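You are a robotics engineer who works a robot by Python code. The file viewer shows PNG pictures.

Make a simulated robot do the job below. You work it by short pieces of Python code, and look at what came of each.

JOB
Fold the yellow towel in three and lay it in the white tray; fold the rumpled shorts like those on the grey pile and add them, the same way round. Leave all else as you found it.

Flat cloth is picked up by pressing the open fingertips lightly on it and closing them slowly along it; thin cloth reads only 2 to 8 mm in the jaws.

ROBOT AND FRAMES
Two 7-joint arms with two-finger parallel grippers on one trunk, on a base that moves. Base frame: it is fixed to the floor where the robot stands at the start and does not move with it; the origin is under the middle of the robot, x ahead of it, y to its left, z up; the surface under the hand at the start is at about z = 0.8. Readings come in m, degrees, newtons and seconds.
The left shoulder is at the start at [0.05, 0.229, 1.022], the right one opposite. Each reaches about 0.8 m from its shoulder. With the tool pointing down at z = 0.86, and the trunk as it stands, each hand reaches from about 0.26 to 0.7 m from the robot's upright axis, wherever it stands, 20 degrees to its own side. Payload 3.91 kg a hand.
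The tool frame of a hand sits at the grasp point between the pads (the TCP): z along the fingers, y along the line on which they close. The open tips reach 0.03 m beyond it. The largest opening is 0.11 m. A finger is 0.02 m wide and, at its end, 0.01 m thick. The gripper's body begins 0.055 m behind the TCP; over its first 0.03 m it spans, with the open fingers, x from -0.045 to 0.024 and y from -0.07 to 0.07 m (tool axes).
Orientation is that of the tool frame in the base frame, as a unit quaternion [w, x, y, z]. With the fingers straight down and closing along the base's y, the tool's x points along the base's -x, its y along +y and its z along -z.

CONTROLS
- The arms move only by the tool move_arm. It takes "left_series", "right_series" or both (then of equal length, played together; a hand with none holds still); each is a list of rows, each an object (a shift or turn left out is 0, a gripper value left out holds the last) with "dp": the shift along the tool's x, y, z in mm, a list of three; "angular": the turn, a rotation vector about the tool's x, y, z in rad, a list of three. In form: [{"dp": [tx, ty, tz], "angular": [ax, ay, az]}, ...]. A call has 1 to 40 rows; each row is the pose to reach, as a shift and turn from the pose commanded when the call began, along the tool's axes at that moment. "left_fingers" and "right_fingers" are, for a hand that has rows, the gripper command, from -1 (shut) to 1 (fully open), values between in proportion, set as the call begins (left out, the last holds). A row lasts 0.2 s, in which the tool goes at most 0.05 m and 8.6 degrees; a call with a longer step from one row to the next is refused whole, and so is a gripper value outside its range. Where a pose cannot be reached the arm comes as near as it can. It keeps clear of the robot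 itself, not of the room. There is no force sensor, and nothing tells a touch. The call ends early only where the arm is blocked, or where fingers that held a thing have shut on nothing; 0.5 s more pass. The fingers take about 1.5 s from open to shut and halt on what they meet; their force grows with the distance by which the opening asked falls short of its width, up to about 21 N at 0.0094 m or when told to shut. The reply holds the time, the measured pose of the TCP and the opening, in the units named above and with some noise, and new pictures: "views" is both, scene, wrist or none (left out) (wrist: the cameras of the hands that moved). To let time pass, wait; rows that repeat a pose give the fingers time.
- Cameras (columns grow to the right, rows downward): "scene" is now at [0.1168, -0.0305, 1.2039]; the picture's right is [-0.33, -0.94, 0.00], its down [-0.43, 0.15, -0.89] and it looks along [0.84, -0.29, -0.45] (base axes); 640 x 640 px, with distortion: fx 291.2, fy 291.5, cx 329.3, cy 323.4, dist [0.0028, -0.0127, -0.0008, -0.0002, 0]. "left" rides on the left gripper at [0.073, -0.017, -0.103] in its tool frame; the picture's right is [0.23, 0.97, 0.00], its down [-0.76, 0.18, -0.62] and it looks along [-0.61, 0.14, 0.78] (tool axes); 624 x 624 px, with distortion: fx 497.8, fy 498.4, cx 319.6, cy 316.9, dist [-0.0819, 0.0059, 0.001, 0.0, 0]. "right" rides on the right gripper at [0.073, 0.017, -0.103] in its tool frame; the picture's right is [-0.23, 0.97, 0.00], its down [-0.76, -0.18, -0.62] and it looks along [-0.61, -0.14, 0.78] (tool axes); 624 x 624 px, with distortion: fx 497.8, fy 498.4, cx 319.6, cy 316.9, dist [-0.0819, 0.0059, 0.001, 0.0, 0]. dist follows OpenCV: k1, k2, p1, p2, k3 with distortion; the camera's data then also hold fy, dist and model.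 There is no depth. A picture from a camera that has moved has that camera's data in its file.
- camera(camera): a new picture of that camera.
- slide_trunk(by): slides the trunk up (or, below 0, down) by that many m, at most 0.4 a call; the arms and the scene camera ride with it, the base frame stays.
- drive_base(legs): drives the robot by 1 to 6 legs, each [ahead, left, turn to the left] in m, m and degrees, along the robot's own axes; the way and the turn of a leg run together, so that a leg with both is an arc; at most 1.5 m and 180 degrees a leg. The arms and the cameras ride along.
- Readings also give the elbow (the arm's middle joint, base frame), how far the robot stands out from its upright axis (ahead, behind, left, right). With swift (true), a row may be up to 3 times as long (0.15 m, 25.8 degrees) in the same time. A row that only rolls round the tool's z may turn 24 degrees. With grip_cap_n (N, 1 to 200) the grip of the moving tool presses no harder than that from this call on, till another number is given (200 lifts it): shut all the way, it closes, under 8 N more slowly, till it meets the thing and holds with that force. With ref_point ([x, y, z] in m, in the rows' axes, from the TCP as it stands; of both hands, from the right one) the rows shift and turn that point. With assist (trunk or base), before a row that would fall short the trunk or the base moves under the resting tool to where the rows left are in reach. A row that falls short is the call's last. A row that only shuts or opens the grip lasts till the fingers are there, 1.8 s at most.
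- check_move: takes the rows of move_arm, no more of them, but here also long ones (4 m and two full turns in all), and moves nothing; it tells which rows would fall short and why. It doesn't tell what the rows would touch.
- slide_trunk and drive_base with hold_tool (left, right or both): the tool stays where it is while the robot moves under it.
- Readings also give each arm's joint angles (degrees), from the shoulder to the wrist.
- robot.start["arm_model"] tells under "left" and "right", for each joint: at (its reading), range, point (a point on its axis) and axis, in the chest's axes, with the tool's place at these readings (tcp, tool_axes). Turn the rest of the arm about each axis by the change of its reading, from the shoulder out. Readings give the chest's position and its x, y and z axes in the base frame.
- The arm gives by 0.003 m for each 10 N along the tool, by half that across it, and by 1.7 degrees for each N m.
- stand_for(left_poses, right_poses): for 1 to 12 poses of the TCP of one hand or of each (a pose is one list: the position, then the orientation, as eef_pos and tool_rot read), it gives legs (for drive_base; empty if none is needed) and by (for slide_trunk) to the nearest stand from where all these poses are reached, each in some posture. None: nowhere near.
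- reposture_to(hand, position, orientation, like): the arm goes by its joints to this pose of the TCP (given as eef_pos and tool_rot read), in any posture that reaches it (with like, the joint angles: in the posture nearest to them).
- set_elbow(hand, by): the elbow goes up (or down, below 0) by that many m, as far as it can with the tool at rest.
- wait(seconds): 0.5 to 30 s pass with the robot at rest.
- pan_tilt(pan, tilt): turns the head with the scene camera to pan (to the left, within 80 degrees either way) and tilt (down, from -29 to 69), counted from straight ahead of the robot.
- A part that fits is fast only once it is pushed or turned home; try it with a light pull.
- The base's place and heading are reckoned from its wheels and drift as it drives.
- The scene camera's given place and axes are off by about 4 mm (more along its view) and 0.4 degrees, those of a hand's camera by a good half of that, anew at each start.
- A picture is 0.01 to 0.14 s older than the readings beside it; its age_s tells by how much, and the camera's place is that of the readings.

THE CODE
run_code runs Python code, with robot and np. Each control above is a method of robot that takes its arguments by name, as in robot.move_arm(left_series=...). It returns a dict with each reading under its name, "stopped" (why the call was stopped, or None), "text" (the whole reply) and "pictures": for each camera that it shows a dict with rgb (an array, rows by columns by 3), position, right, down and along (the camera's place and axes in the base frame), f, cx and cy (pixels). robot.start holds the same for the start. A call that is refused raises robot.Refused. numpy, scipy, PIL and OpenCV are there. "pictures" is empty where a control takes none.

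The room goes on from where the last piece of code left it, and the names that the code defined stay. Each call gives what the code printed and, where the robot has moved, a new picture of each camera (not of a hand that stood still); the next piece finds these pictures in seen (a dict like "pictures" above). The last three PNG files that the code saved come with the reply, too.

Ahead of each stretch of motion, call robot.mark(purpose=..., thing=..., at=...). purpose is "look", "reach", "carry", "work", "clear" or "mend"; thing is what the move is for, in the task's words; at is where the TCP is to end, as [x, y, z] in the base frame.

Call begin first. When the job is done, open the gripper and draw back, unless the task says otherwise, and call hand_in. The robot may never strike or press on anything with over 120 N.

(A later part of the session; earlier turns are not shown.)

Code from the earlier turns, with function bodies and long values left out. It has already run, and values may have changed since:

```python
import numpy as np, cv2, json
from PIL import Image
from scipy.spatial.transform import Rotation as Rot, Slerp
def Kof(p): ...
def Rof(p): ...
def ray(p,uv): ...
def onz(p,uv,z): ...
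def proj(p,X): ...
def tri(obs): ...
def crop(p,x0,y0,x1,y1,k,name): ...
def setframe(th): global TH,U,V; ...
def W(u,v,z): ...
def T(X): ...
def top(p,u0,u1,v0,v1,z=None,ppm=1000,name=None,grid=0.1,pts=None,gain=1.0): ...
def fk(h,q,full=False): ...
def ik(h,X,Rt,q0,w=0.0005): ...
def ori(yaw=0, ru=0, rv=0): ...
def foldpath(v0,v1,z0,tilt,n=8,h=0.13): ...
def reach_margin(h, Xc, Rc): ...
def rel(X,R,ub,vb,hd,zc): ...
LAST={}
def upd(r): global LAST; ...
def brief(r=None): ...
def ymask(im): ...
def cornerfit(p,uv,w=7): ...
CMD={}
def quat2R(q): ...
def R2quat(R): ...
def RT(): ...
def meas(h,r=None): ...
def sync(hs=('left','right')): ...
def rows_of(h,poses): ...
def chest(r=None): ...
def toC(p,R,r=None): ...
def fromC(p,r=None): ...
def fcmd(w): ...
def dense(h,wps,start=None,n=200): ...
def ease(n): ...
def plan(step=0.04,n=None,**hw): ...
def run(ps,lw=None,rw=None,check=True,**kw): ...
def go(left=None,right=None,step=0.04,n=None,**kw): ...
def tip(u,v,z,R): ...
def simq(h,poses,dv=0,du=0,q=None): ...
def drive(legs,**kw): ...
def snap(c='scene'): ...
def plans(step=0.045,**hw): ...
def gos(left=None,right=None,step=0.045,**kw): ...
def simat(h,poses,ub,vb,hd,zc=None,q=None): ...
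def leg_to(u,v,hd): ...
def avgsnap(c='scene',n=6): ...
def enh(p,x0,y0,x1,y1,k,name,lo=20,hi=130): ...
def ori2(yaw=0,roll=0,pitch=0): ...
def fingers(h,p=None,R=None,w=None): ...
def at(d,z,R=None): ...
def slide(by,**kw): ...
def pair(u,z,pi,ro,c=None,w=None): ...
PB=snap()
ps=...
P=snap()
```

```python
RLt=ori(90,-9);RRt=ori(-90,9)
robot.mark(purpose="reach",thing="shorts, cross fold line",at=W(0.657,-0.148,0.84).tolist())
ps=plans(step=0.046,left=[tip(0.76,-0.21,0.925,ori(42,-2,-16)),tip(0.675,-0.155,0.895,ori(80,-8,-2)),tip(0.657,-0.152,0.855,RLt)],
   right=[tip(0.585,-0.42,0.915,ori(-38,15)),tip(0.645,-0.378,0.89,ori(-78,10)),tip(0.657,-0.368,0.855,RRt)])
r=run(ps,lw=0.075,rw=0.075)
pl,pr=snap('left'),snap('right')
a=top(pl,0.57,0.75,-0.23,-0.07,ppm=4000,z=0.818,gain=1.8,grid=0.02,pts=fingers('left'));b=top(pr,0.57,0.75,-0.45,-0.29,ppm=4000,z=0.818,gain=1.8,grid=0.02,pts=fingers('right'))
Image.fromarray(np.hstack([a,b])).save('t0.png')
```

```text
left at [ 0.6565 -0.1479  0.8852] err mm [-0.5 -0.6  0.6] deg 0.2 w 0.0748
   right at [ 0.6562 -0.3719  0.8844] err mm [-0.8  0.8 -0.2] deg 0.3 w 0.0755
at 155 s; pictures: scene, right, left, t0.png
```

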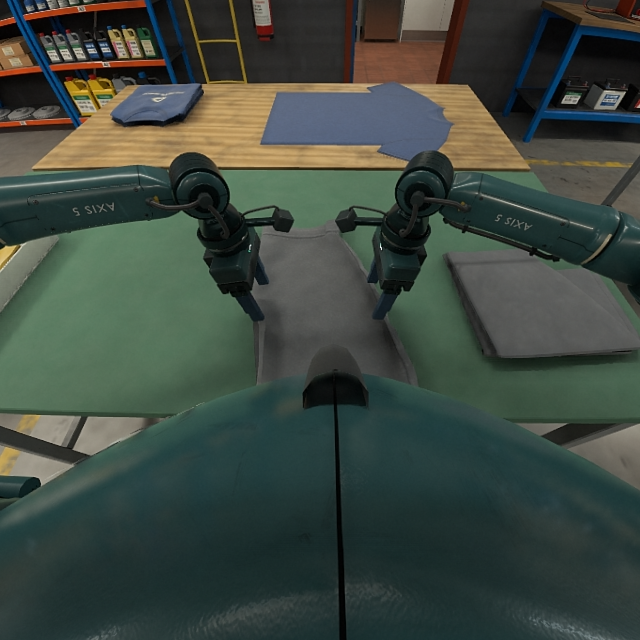

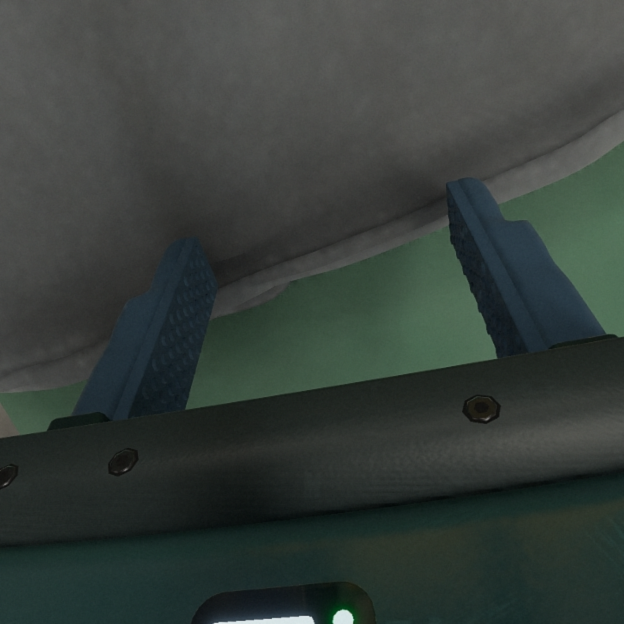

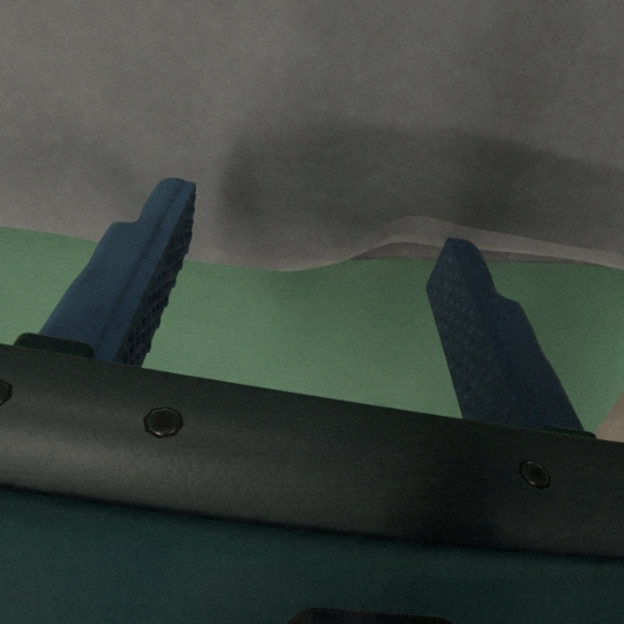

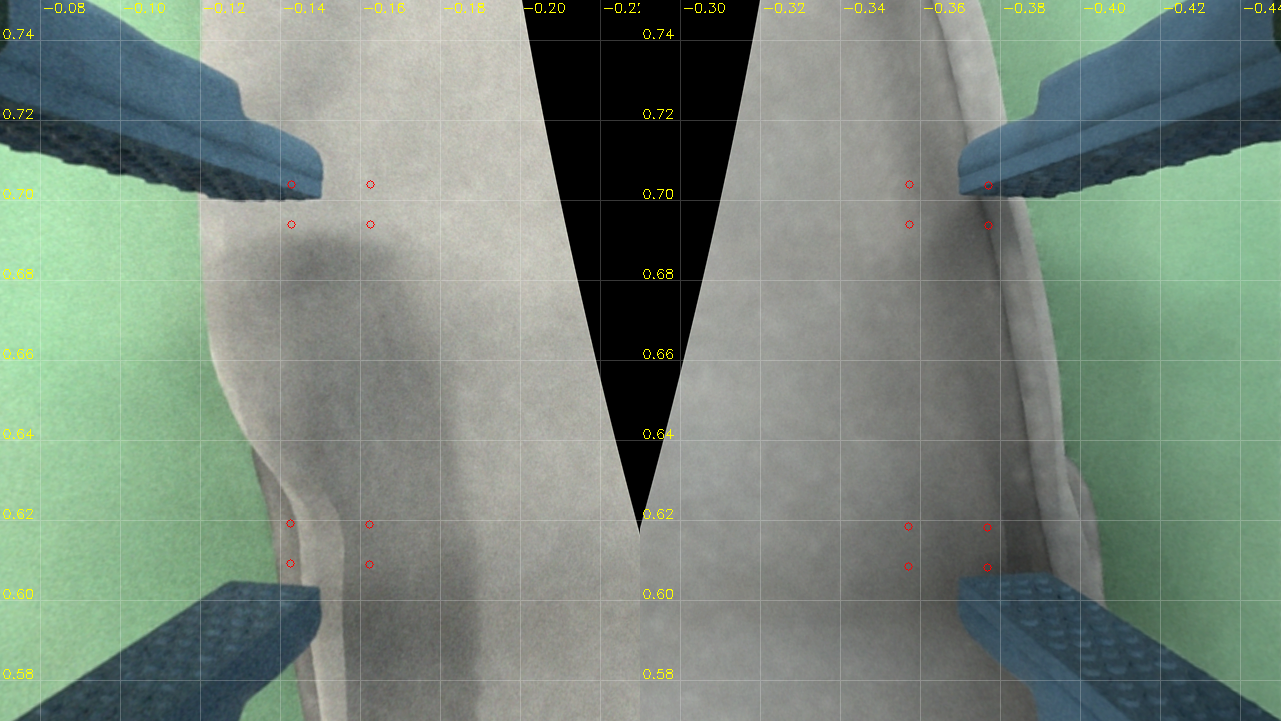

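```python
r=go(left=[tip(0.657,-0.165,0.835,RLt),tip(0.657,-0.167,0.8095,RLt)],right=[tip(0.657,-0.360,0.835,RRt),tip(0.657,-0.358,0.8095,RRt)],n=3)
```

```text
left at [ 0.6567 -0.1626  0.8397] err mm [-0.3 -0.3  0.6] deg 0.3 w 0.0748
   right at [ 0.6568 -0.3614  0.8388] err mm [-0.2  1.3 -0.3] deg 0.2 w 0.0752
at 156 s; pictures: scene, right, left
```

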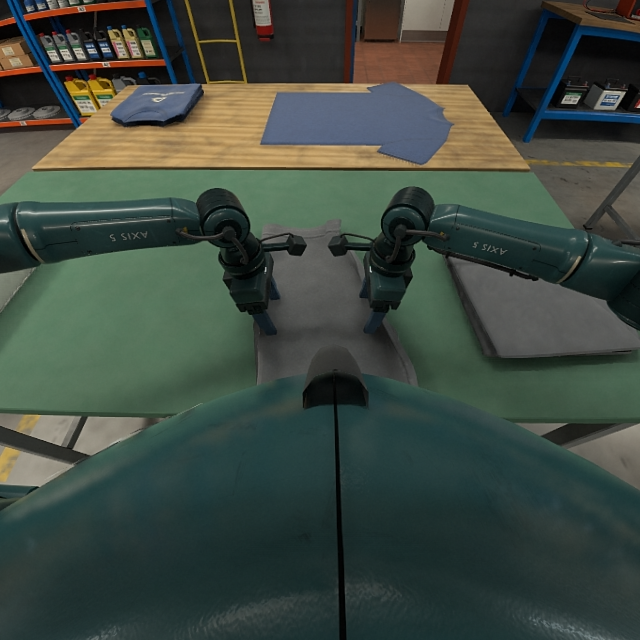

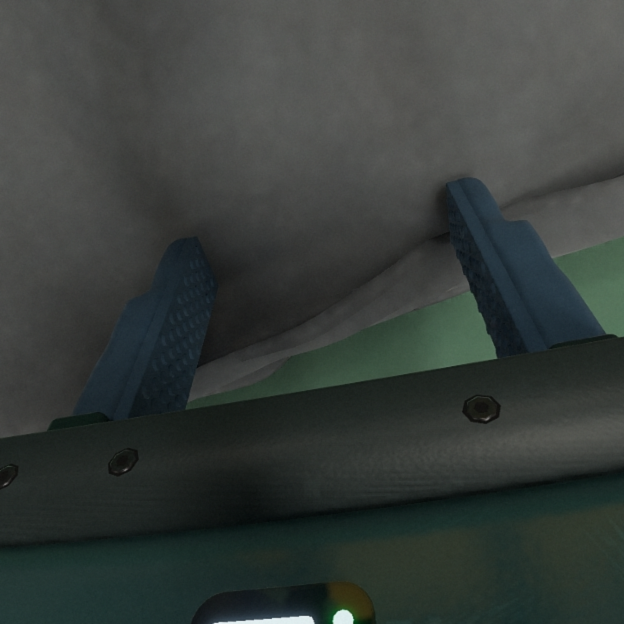

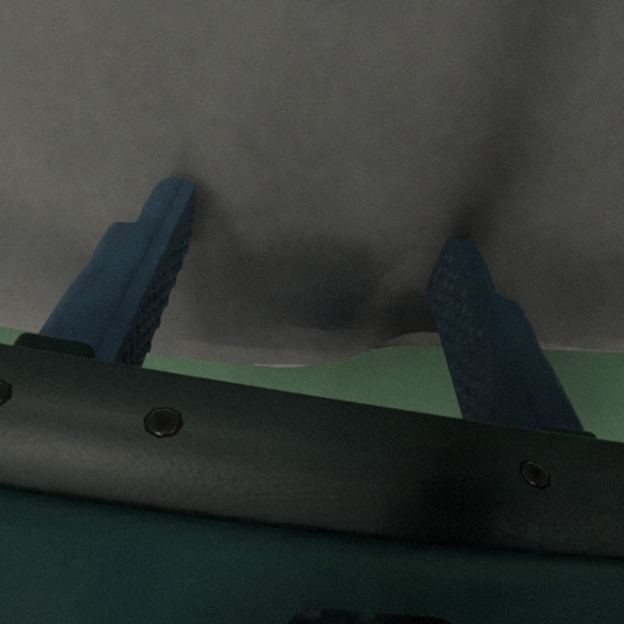

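```python
go(left=[tip(0.657,-0.167,0.8055,RLt)],right=[tip(0.657,-0.358,0.8055,RRt)],n=1)
e=[(meas(h)[0][2]-CMD[h][0][2])*1000 for h in('left','right')];print(e)
zl=0.8055+min(0,(e[0]-2.5))/1000;zr=0.8055+min(0,(e[1]-2.5))/1000
robot.mark(purpose="work",thing="shorts, pinch up the cross fold",at=W(0.657,-0.163,0.835).tolist())
r=run({'left':[tip(0.657,-0.167,zl,RLt)]*3,'right':[tip(0.657,-0.358,zr,RRt)]*3},lw=0,rw=0)
```

```text
left at [ 0.6565 -0.1622  0.8364] err mm [-0.5  0.1  1.3] deg 0.3 w 0.0748
   right at [ 0.6569 -0.3616  0.8371] err mm [-0.1  1.1  2. ] deg 0.3 w 0.0752
[np.float64(1.2693497821458788), np.float64(1.9693497821458017)]
   left at [ 0.6562 -0.1628  0.8367] err mm [-0.8 -0.5  2.8] deg 0.3 w 0.0141
   right at [ 0.6567 -0.3611  0.8374] err mm [-0.3  1.6  2.8] deg 0.4 w 0.0161
at 158 s; pictures: scene, right, left
```

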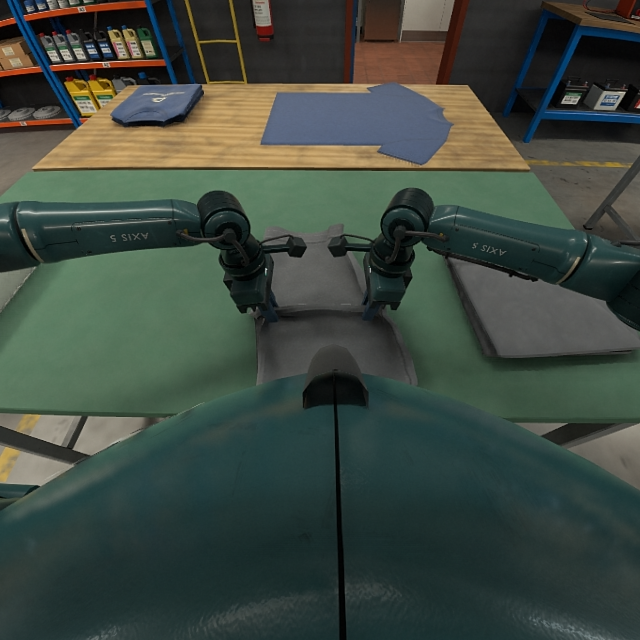

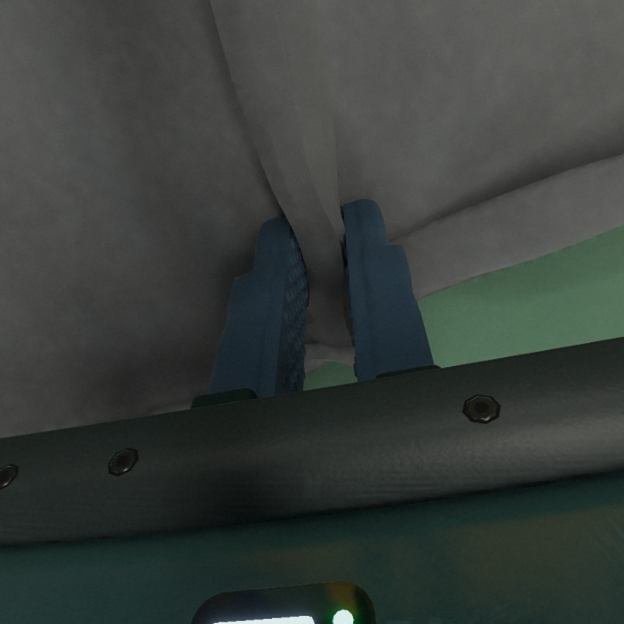

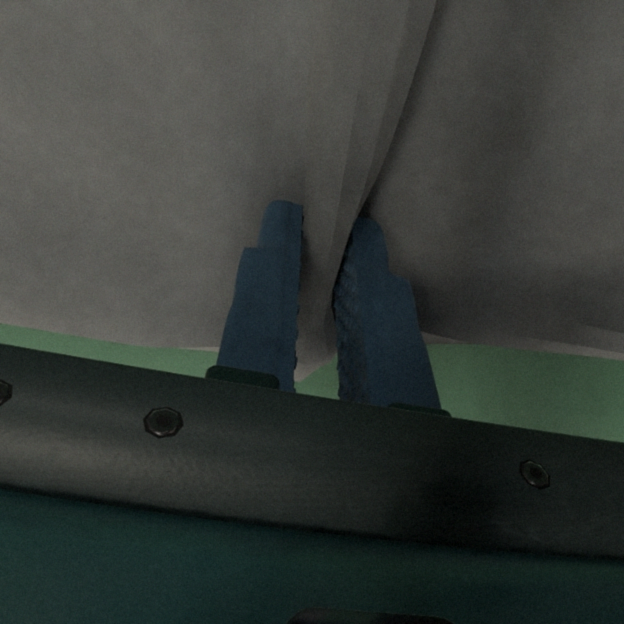

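```python
def oriT(sg,pi,ro=9): return ori(90*sg,-ro*sg,pi)
cc=-0.2625;h2=0.0945
def pairT(u,z,pi,c=None,yaw=0,ro=9):
    c=cc if c is None else c
    Rz=Rot.from_euler('z',yaw,degrees=True).as_matrix(); d=Rz@np.array([0,h2,0])
    Rl=Rz@Rot.from_euler('y',pi,degrees=True).as_matrix()@ori(90,-ro);Rr=Rz@Rot.from_euler('y',pi,degrees=True).as_matrix()@ori(-90,ro)
    return tip(u+d[0],c+d[1],z,Rl),tip(u-d[0],c-d[1],z,Rr)
seq=[pairT(0.657,0.88,0),pairT(0.665,1.0,-6),pairT(0.71,1.09,-18),pairT(0.80,1.115,-32)]
ps=plans(step=0.035,left=[a for a,b in seq],right=[b for a,b in seq])
nx=[pairT(0.84,1.09,-45,-0.69),pairT(0.79,1.0,-48,-0.69),pairT(0.70,0.93,-54,-0.69),pairT(0.583,0.85,-60,-0.69),pairT(0.53,0.86,-55,-0.69)]
for i,h in enumerate(ps):
    e,q=simq(h,ps[h]);print(e,q,simat(h,[x[i] for x in nx],0.115,-0.68,0,q=q))
robot.mark(purpose="carry",thing="folded shorts to the grey pile",at=W(0.56,-0.60,0.865).tolist())
r=run(ps)
```

```text
[0, 0, 0, 0, 0, 0, 0, 0, 0, 0, 0, 0, 0] [110.  34. -86.  89. -96.  80. -34.] ([0, 0, 0, 23, 9], array([ 111.,    9., -145.,  137., -162.,   80.,   60.]))
[0, 0, 0, 0, 0, 0, 0, 0, 0, 0, 0, 0, 0] [  98.   25.  -70.   85. -107.   89.  -36.] ([0, 0, 0, 31, 18], array([ 111.,   14., -145.,  138., -162.,   79.,   57.]))
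   left at [ 0.7843 -0.1635  1.1402] err mm [-0.  -0.2  0.1] deg 0.1 w 0.007
   right at [ 0.7836 -0.3622  1.1394] err mm [-0.7 -0.5 -0.7] deg 0.3 w 0.0073
at 162 s; pictures: scene, right, left
```

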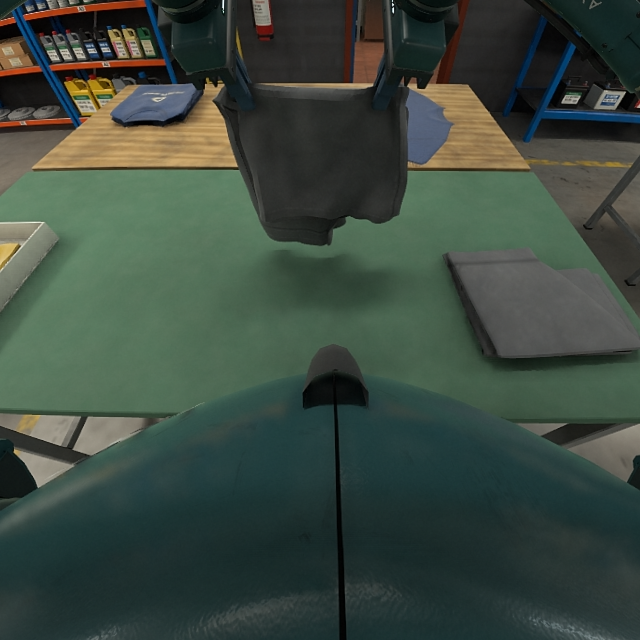

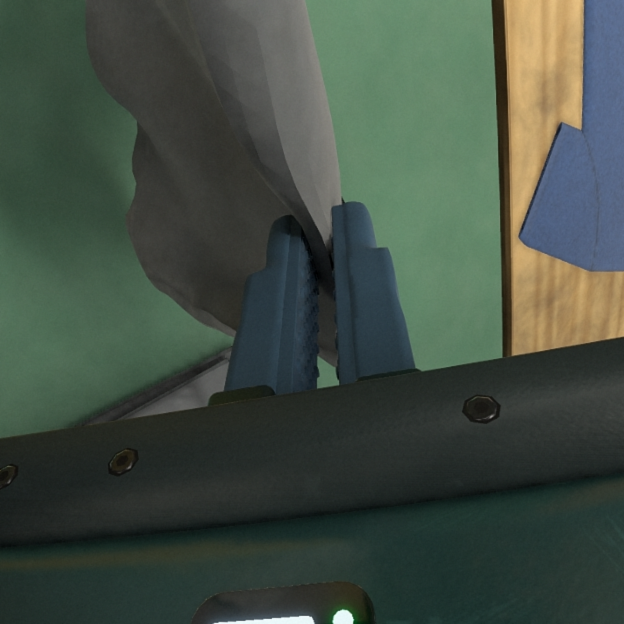

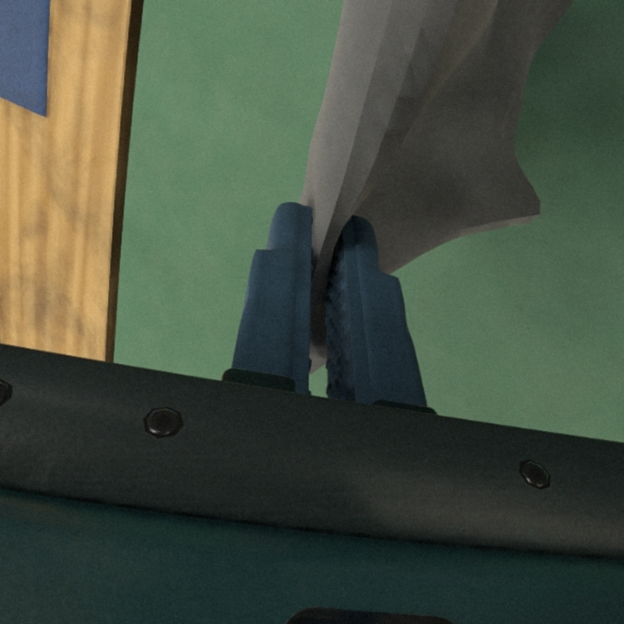

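```python
P=snap();enh(P,195,65,435,265,6,'c1.png',15,95)
a=snap('left');b=snap('right')
enh(a,250,0,624,400,2.2,'c2.png',15,130);enh(b,50,0,424,400,2.2,'c3.png',15,130)
```

```text
at 166 s; pictures: c1.png, c2.png, c3.png
```

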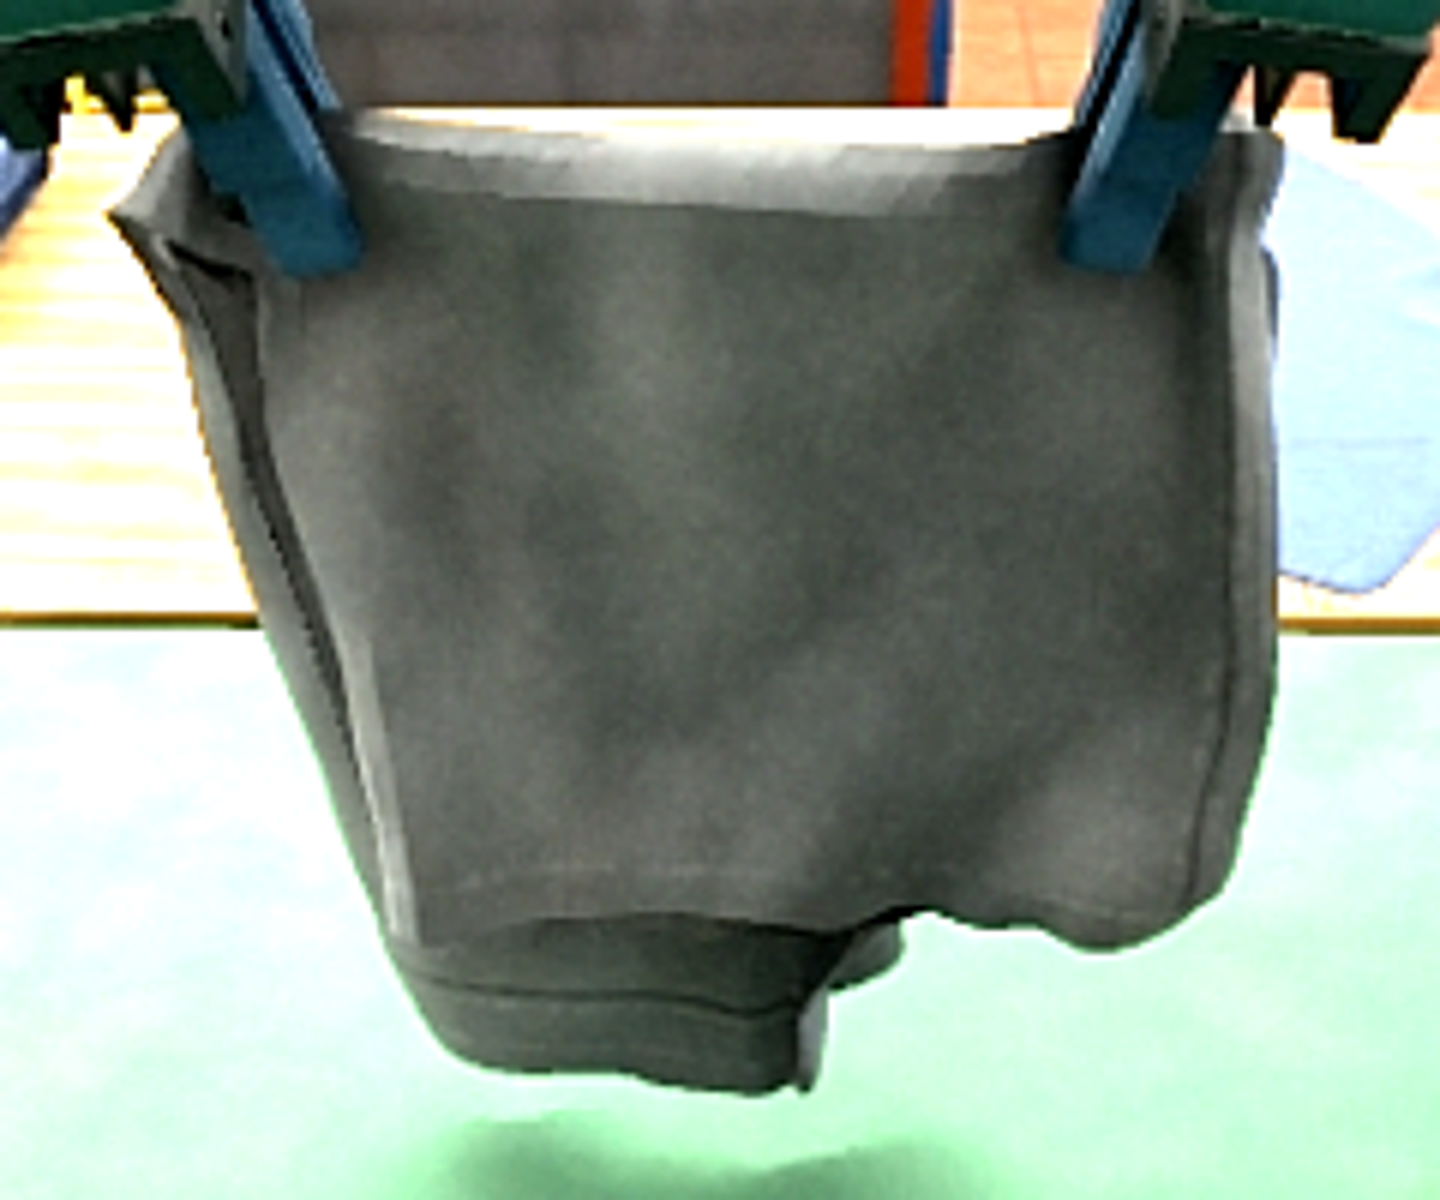

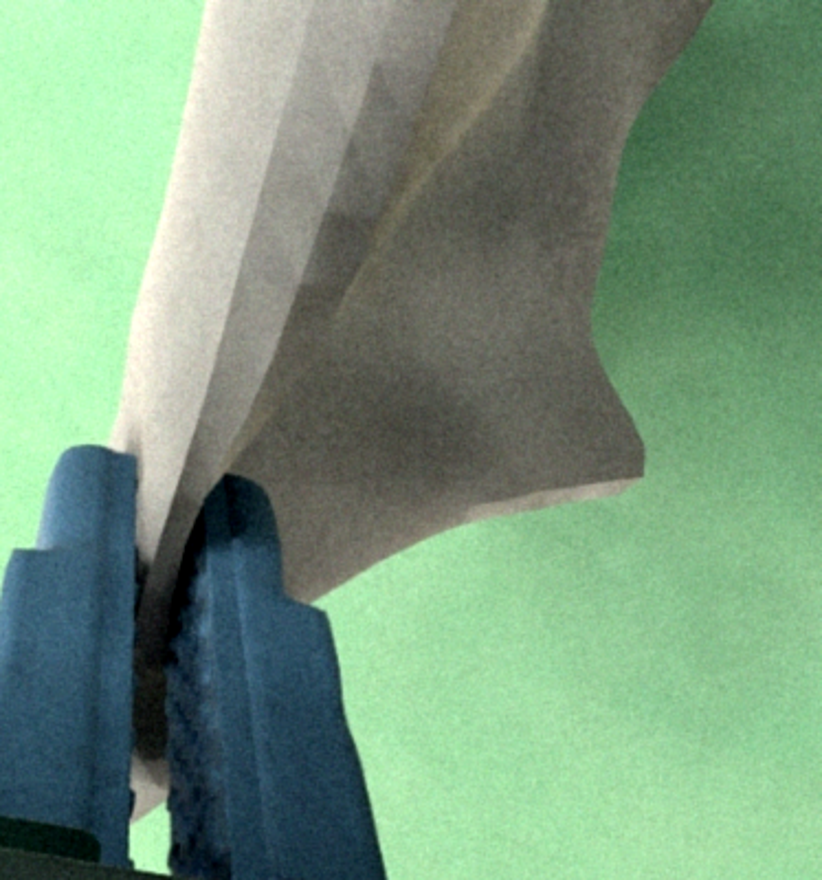

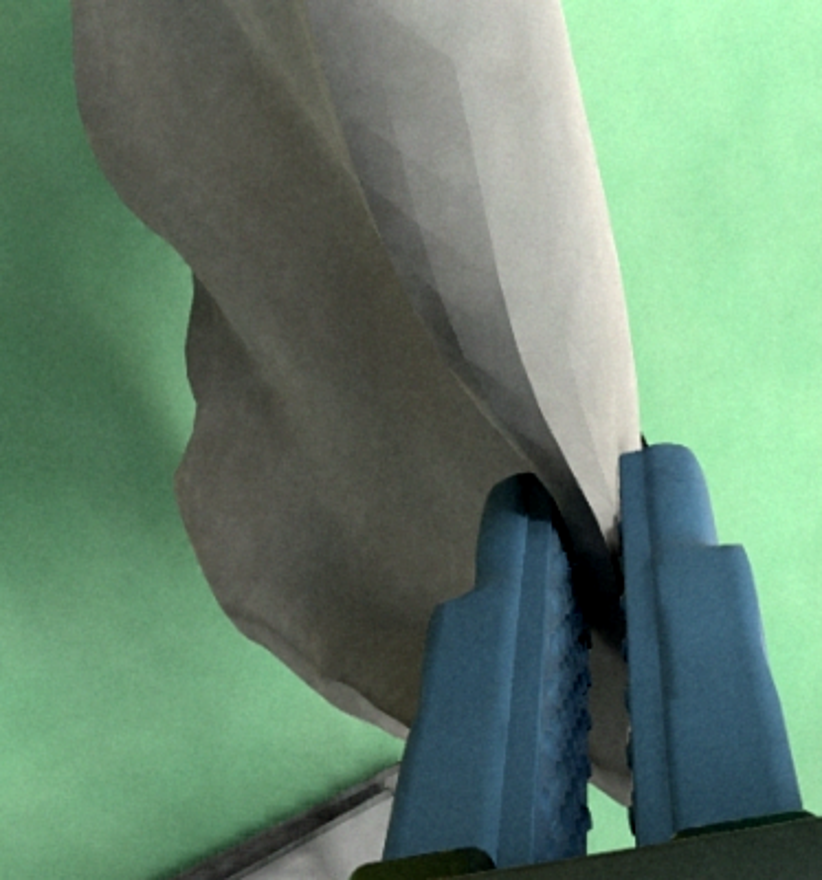

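```python
qs={h:np.array(LAST[h+'_joint angles']) for h in('left','right')}
for ub in(0.08,0.10,0.12):
  for pe in(-50,-58):
    nx=[pairT(0.83,1.09,-42,-0.69),pairT(0.79,1.0,-45,-0.69),pairT(0.74,0.96,-47,-0.69),pairT(0.68,0.92,-48,-0.69),pairT(0.63,0.88,pe,-0.69),pairT(0.583,0.855,pe,-0.69),pairT(0.545,0.862,pe+5,-0.69)]
    print(ub,pe,[simat(h,[x[i] for x in nx],ub,-0.68,0,q=qs[h]) for i,h in enumerate(qs)])
```

```text
0.08 -50 [([0, 0, 0, 0, 0, 0, 0], array([  80.,   40., -104.,  128., -155.,   74.,    9.])), ([0, 0, 0, 0, 0, 0, 0], array([  87.,   42., -112.,  129., -155.,   69.,   12.]))]
0.08 -58 [([0, 0, 0, 0, 7, 16, 4], array([ 114.,   14., -145.,  129., -162.,   67.,   54.])), ([0, 0, 0, 0, 11, 23, 11], array([ 114.,   19., -145.,  130., -162.,   66.,   50.]))]
0.1 -50 [([0, 0, 0, 0, 0, 0, 0], array([  92.,   36., -117.,  131., -155.,   73.,   21.])), ([0, 0, 0, 0, 0, 2, 0], array([ 105.,   34., -132.,  133., -156.,   65.,   31.]))]
0.1 -58 [([0, 0, 0, 0, 8, 17, 4], array([ 113.,   13., -145.,  133., -162.,   71.,   56.])), ([0, 0, 0, 0, 14, 24, 12], array([ 113.,   18., -145.,  134., -162.,   70.,   52.]))]
0.12 -50 [([0, 0, 0, 0, 0, 0, 0], array([ 103.,   29., -130.,  135., -156.,   71.,   35.])), ([0, 0, 0, 0, 0, 5, 0], array([ 109.,   30., -137.,  136., -158.,   67.,   39.]))]
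0.12 -58 [([0, 0, 0, 0, 9, 17, 5], array([ 113.,   12., -145.,  136., -162.,   75.,   58.])), ([0, 0, 0, 0, 15, 25, 13], array([ 113.,   17., -145.,  137., -162.,   74.,   54.]))]
at 166 s; pictures: none, as the robot has not moved
```

```python
drive([leg_to(0.095,-0.68,0.5)])
PP=snap();top(PP,0.42,0.95,-0.95,-0.45,ppm=2400,z=0.83,gain=1.7,name='t0.png',grid=0.05)
```

```text
t 170.0 stopped None base [ 0.0951 -0.6782] -21.2 chest z 1.1266
  left [ 0.6652 -0.5474  1.1407] w 0.007 q [109.5, 33.8, -85.9, 89.3, -95.8, 80.1, -33.9]
  right [ 0.6709 -0.7462  1.1396] w 0.0073 q [97.7, 24.8, -69.0, 85.4, -107.1, 89.9, -35.8]
at 170 s; pictures: scene, right, left, t0.png
```

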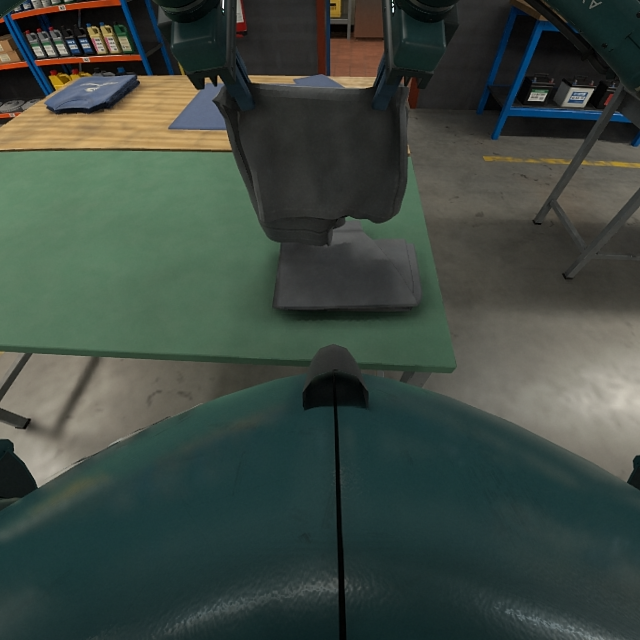

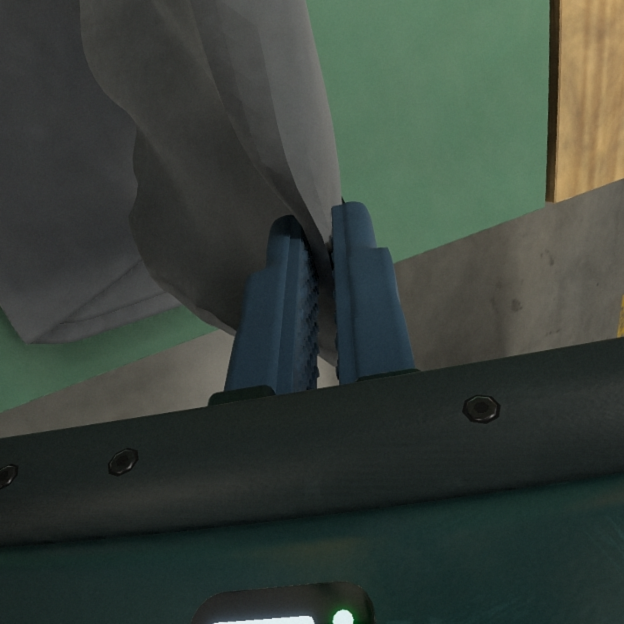

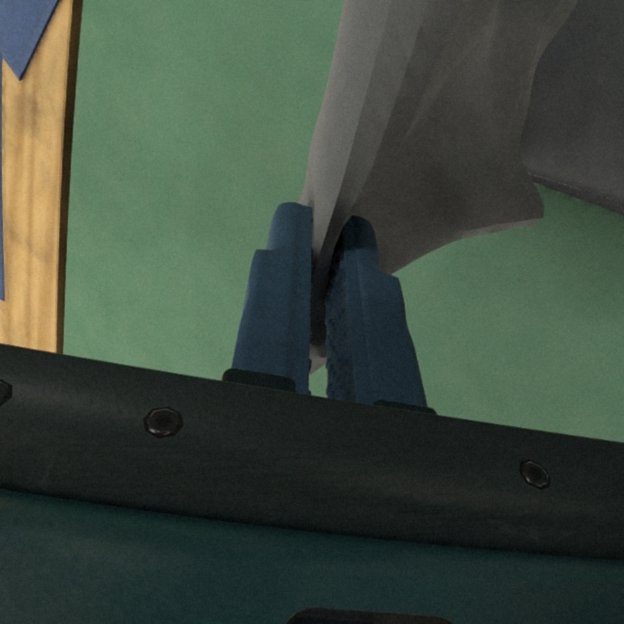

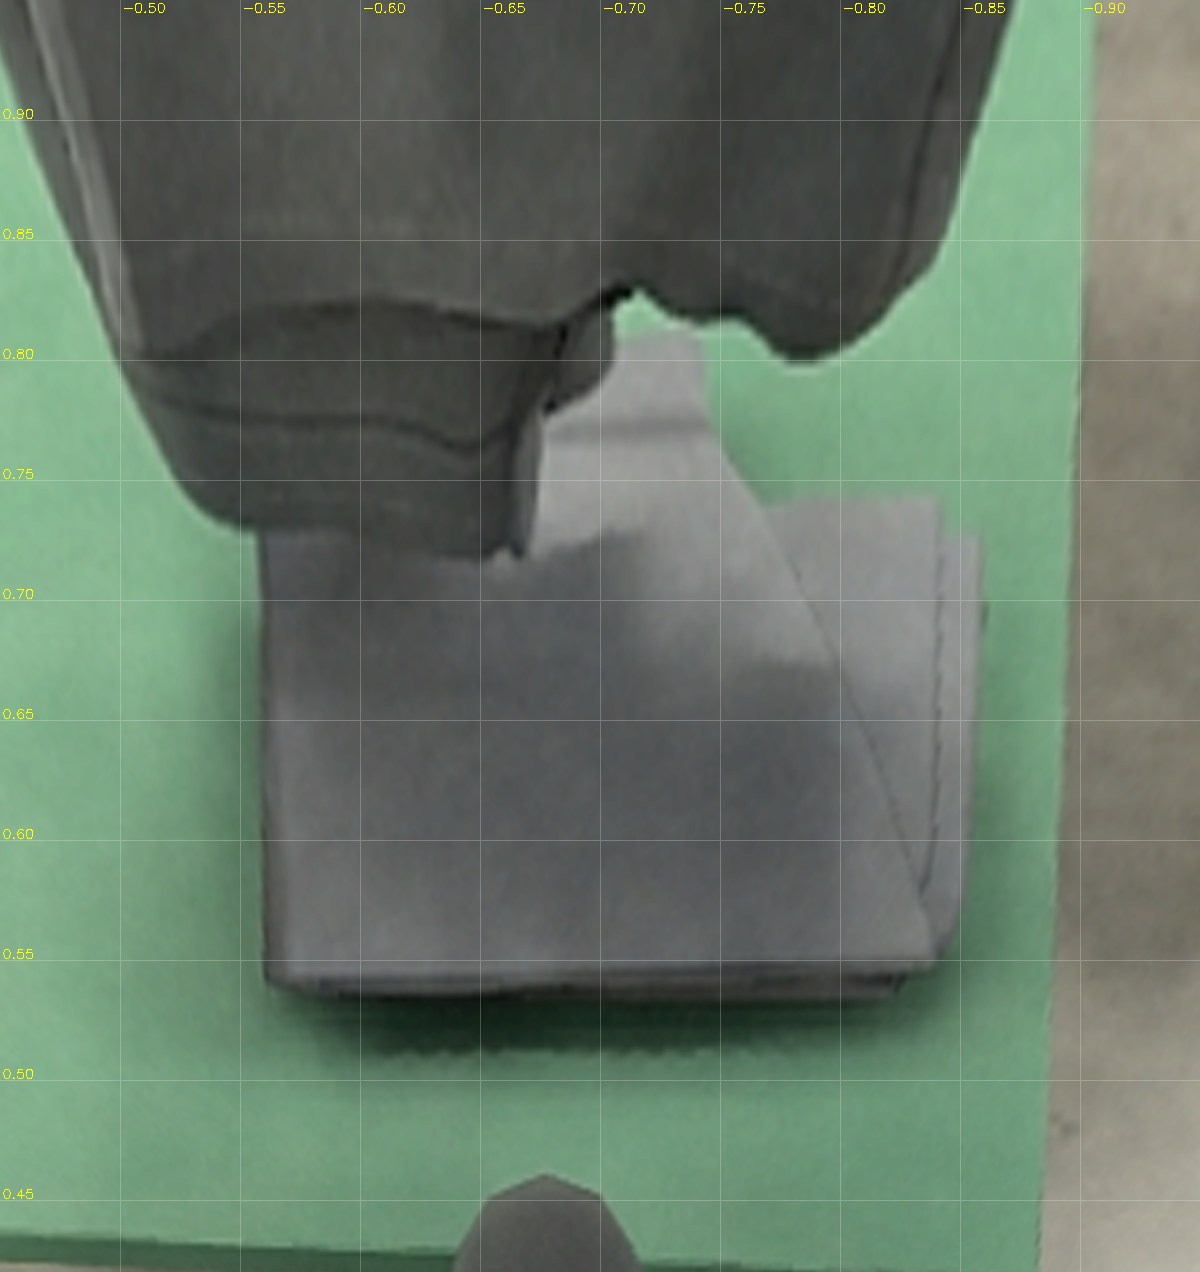

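```python
cP=-0.7075
seq=[pairT(0.79,1.115,-42,-0.69,1.5),pairT(0.86,1.09,-48,cP+0.007,1.5),pairT(0.835,1.035,-48,cP+0.006,1.5),pairT(0.78,0.985,-48,cP+0.005,1.5),pairT(0.70,0.93,-48,cP+0.003,1.5),pairT(0.63,0.882,-48,cP+0.001,1.5),pairT(0.588,0.86,-48,cP,1.5)]
ps=plans(step=0.03,left=[a for a,b in seq],right=[b for a,b in seq]);print(len(ps['left']))
robot.mark(purpose="carry",thing="folded shorts onto the grey pile",at=W(0.566,-0.61,0.88).tolist())
r=run(ps)
P=snap();top(P,0.42,0.95,-0.95,-0.45,ppm=2400,z=0.84,gain=1.7,name='t0.png',grid=0.05);enh(P,240,190,460,340,6.5,'c1.png',15,125)
```

```text
20
   left at [ 0.563  -0.6091  0.8796] err mm [-0.4 -0.2 -0.2] deg 0.1 w 0.0068
   right at [ 0.5691 -0.807   0.8798] err mm [ 0.5  0.3 -0. ] deg 0.3 w 0.0073
at 175 s; pictures: scene, right, left, t0.png, c1.png
```

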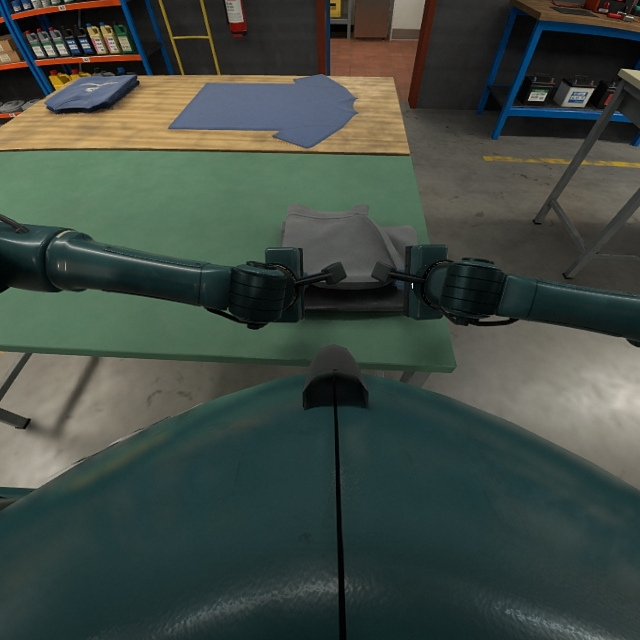

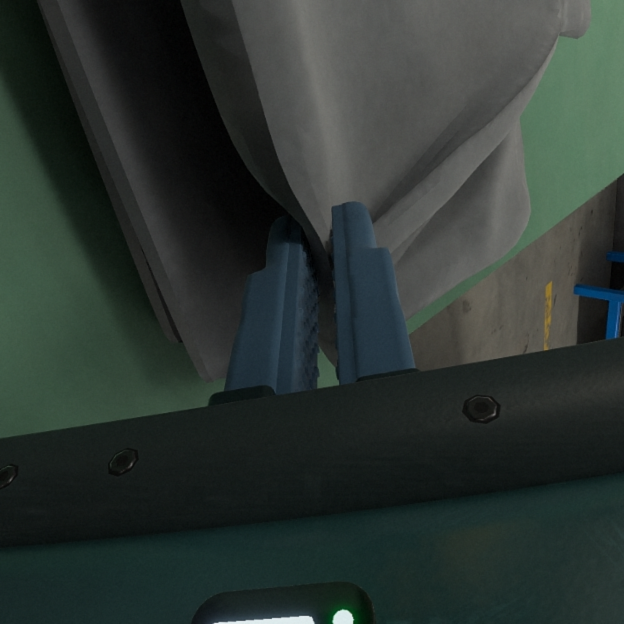

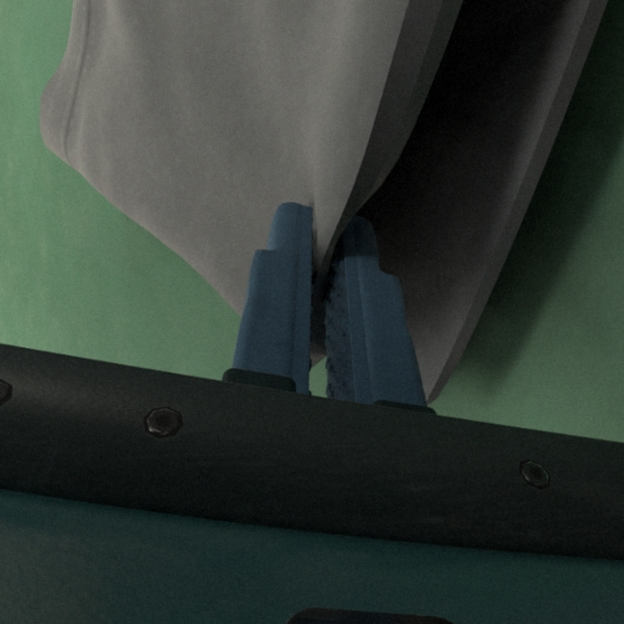

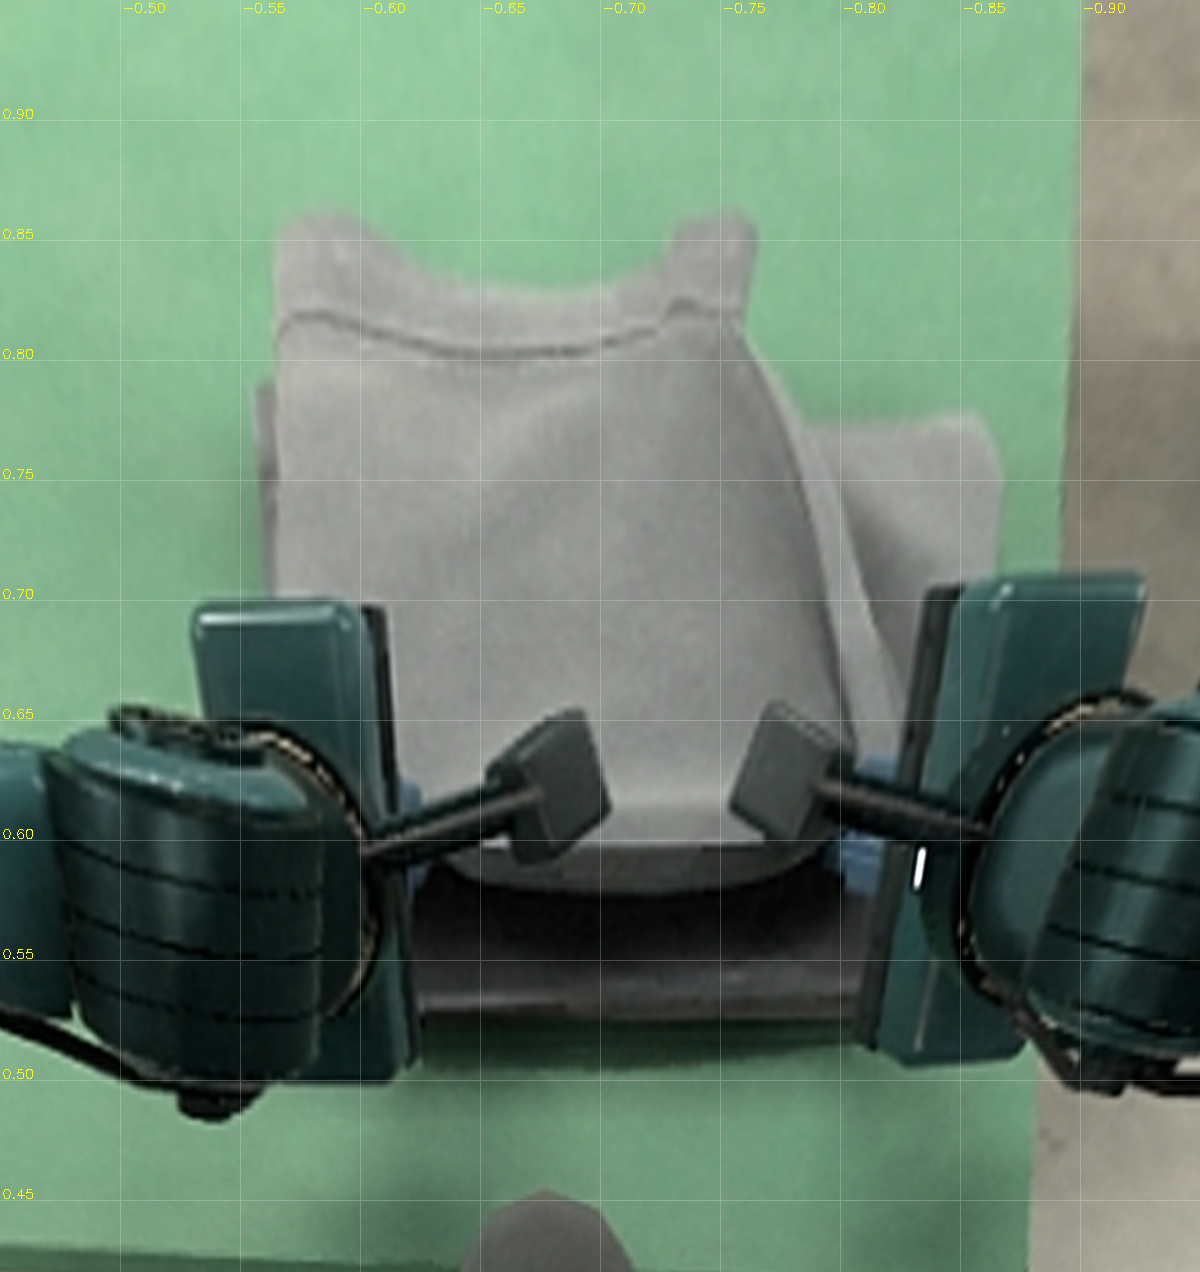

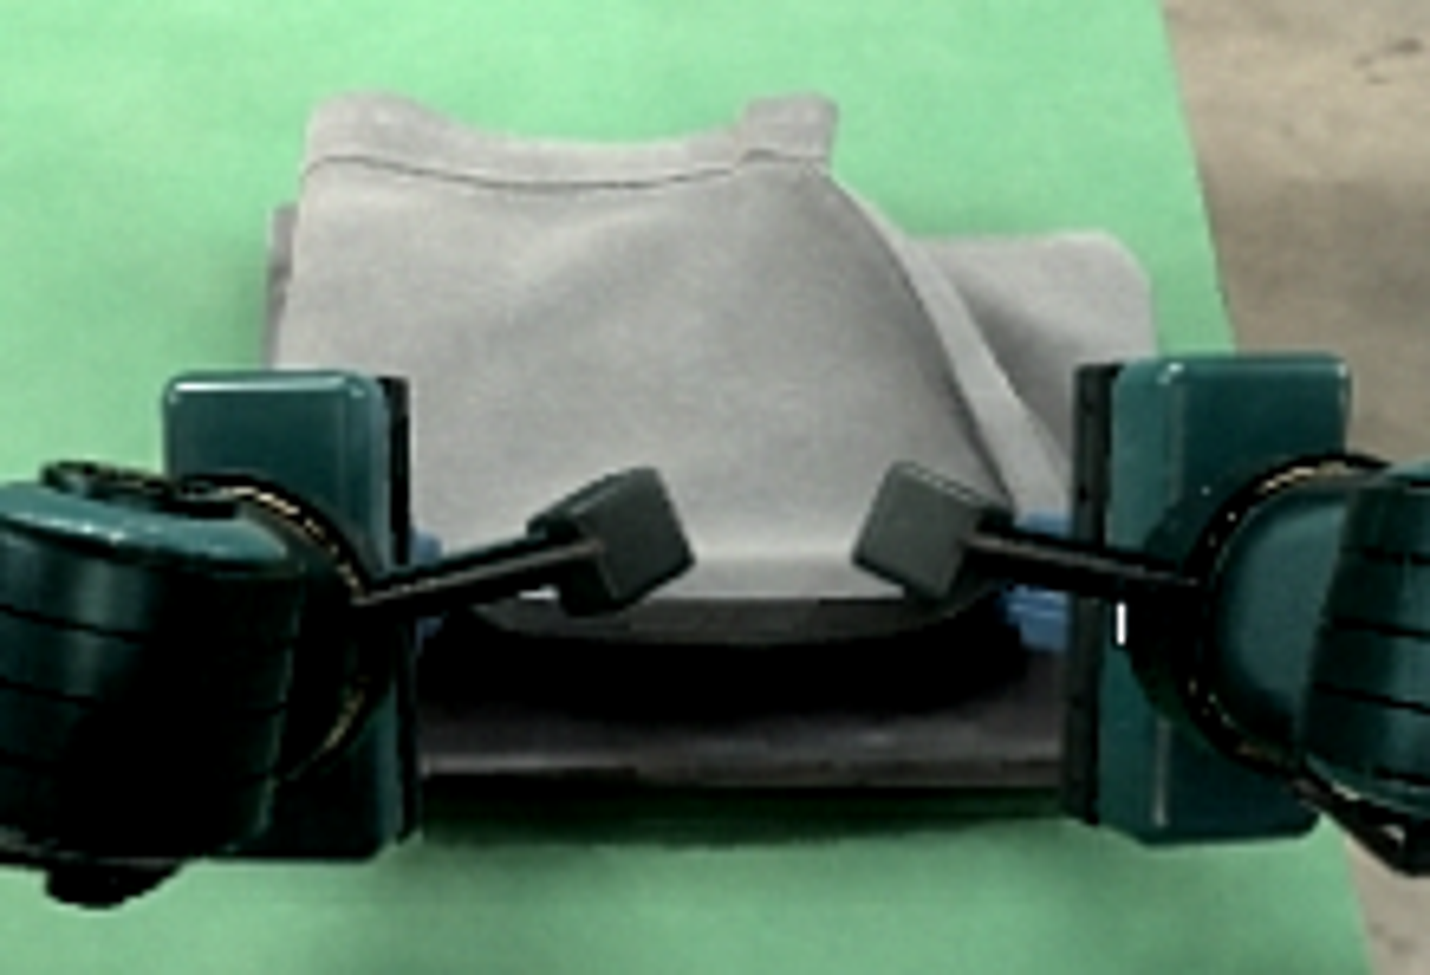

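```python
seq=[pairT(0.581,0.856,-48,cP,1.5),pairT(0.577,0.854,-48,cP,1.5)]
run({'left':[a for a,b in seq],'right':[b for a,b in seq]})
robot.mark(purpose="clear",thing="folded shorts on the grey pile",at=W(0.49,-0.47,1.0).tolist())
seq=[pairT(0.576,0.856,-48,cP,1.5),pairT(0.572,0.858,-48,cP,1.5),pairT(0.556,0.863,-47,cP,1.5),pairT(0.534,0.874,-43,cP,1.5),pairT(0.517,0.895,-36,cP,1.5)]
ps={'left':[a for a,b in seq],'right':[b for a,b in seq]}
for h,sg in(('left',1),('right',-1)):
    f,L=dense(h,[tip(0.50,cP+sg*0.15,0.945,ori(78*sg,-7*sg,-22)),tip(0.50,cP+sg*0.235,0.99,ori(60*sg,-4*sg,-10))],start=ps[h][-1])
    ps[h]+=[f(a) for a in (0.17,0.36,0.55,0.74,0.9,1.0)]
r=run(ps,lw=0.032,rw=0.032)
PE=snap();top(PE,0.42,0.95,-0.95,-0.45,ppm=2400,z=0.84,gain=1.7,name='t0.png',grid=0.05);enh(PE,240,190,460,340,6.5,'c1.png',15,125)
```

```text
left at [ 0.5527 -0.6093  0.8741] err mm [ 0.3 -0.4  0.3] deg 0.1 w 0.007
   right at [ 0.5583 -0.807   0.8738] err mm [ 0.7  0.2 -0. ] deg 0.3 w 0.0073
   left at [ 0.4941 -0.4705  1.0197] err mm [-0.7 -0.1  0.2] deg 0.2 w 0.0319
   right at [ 0.4943 -0.9434  1.0202] err mm [-0.5  1.2  0.7] deg 0.3 w 0.0323
at 181 s; pictures: scene, right, left, t0.png, c1.png
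```

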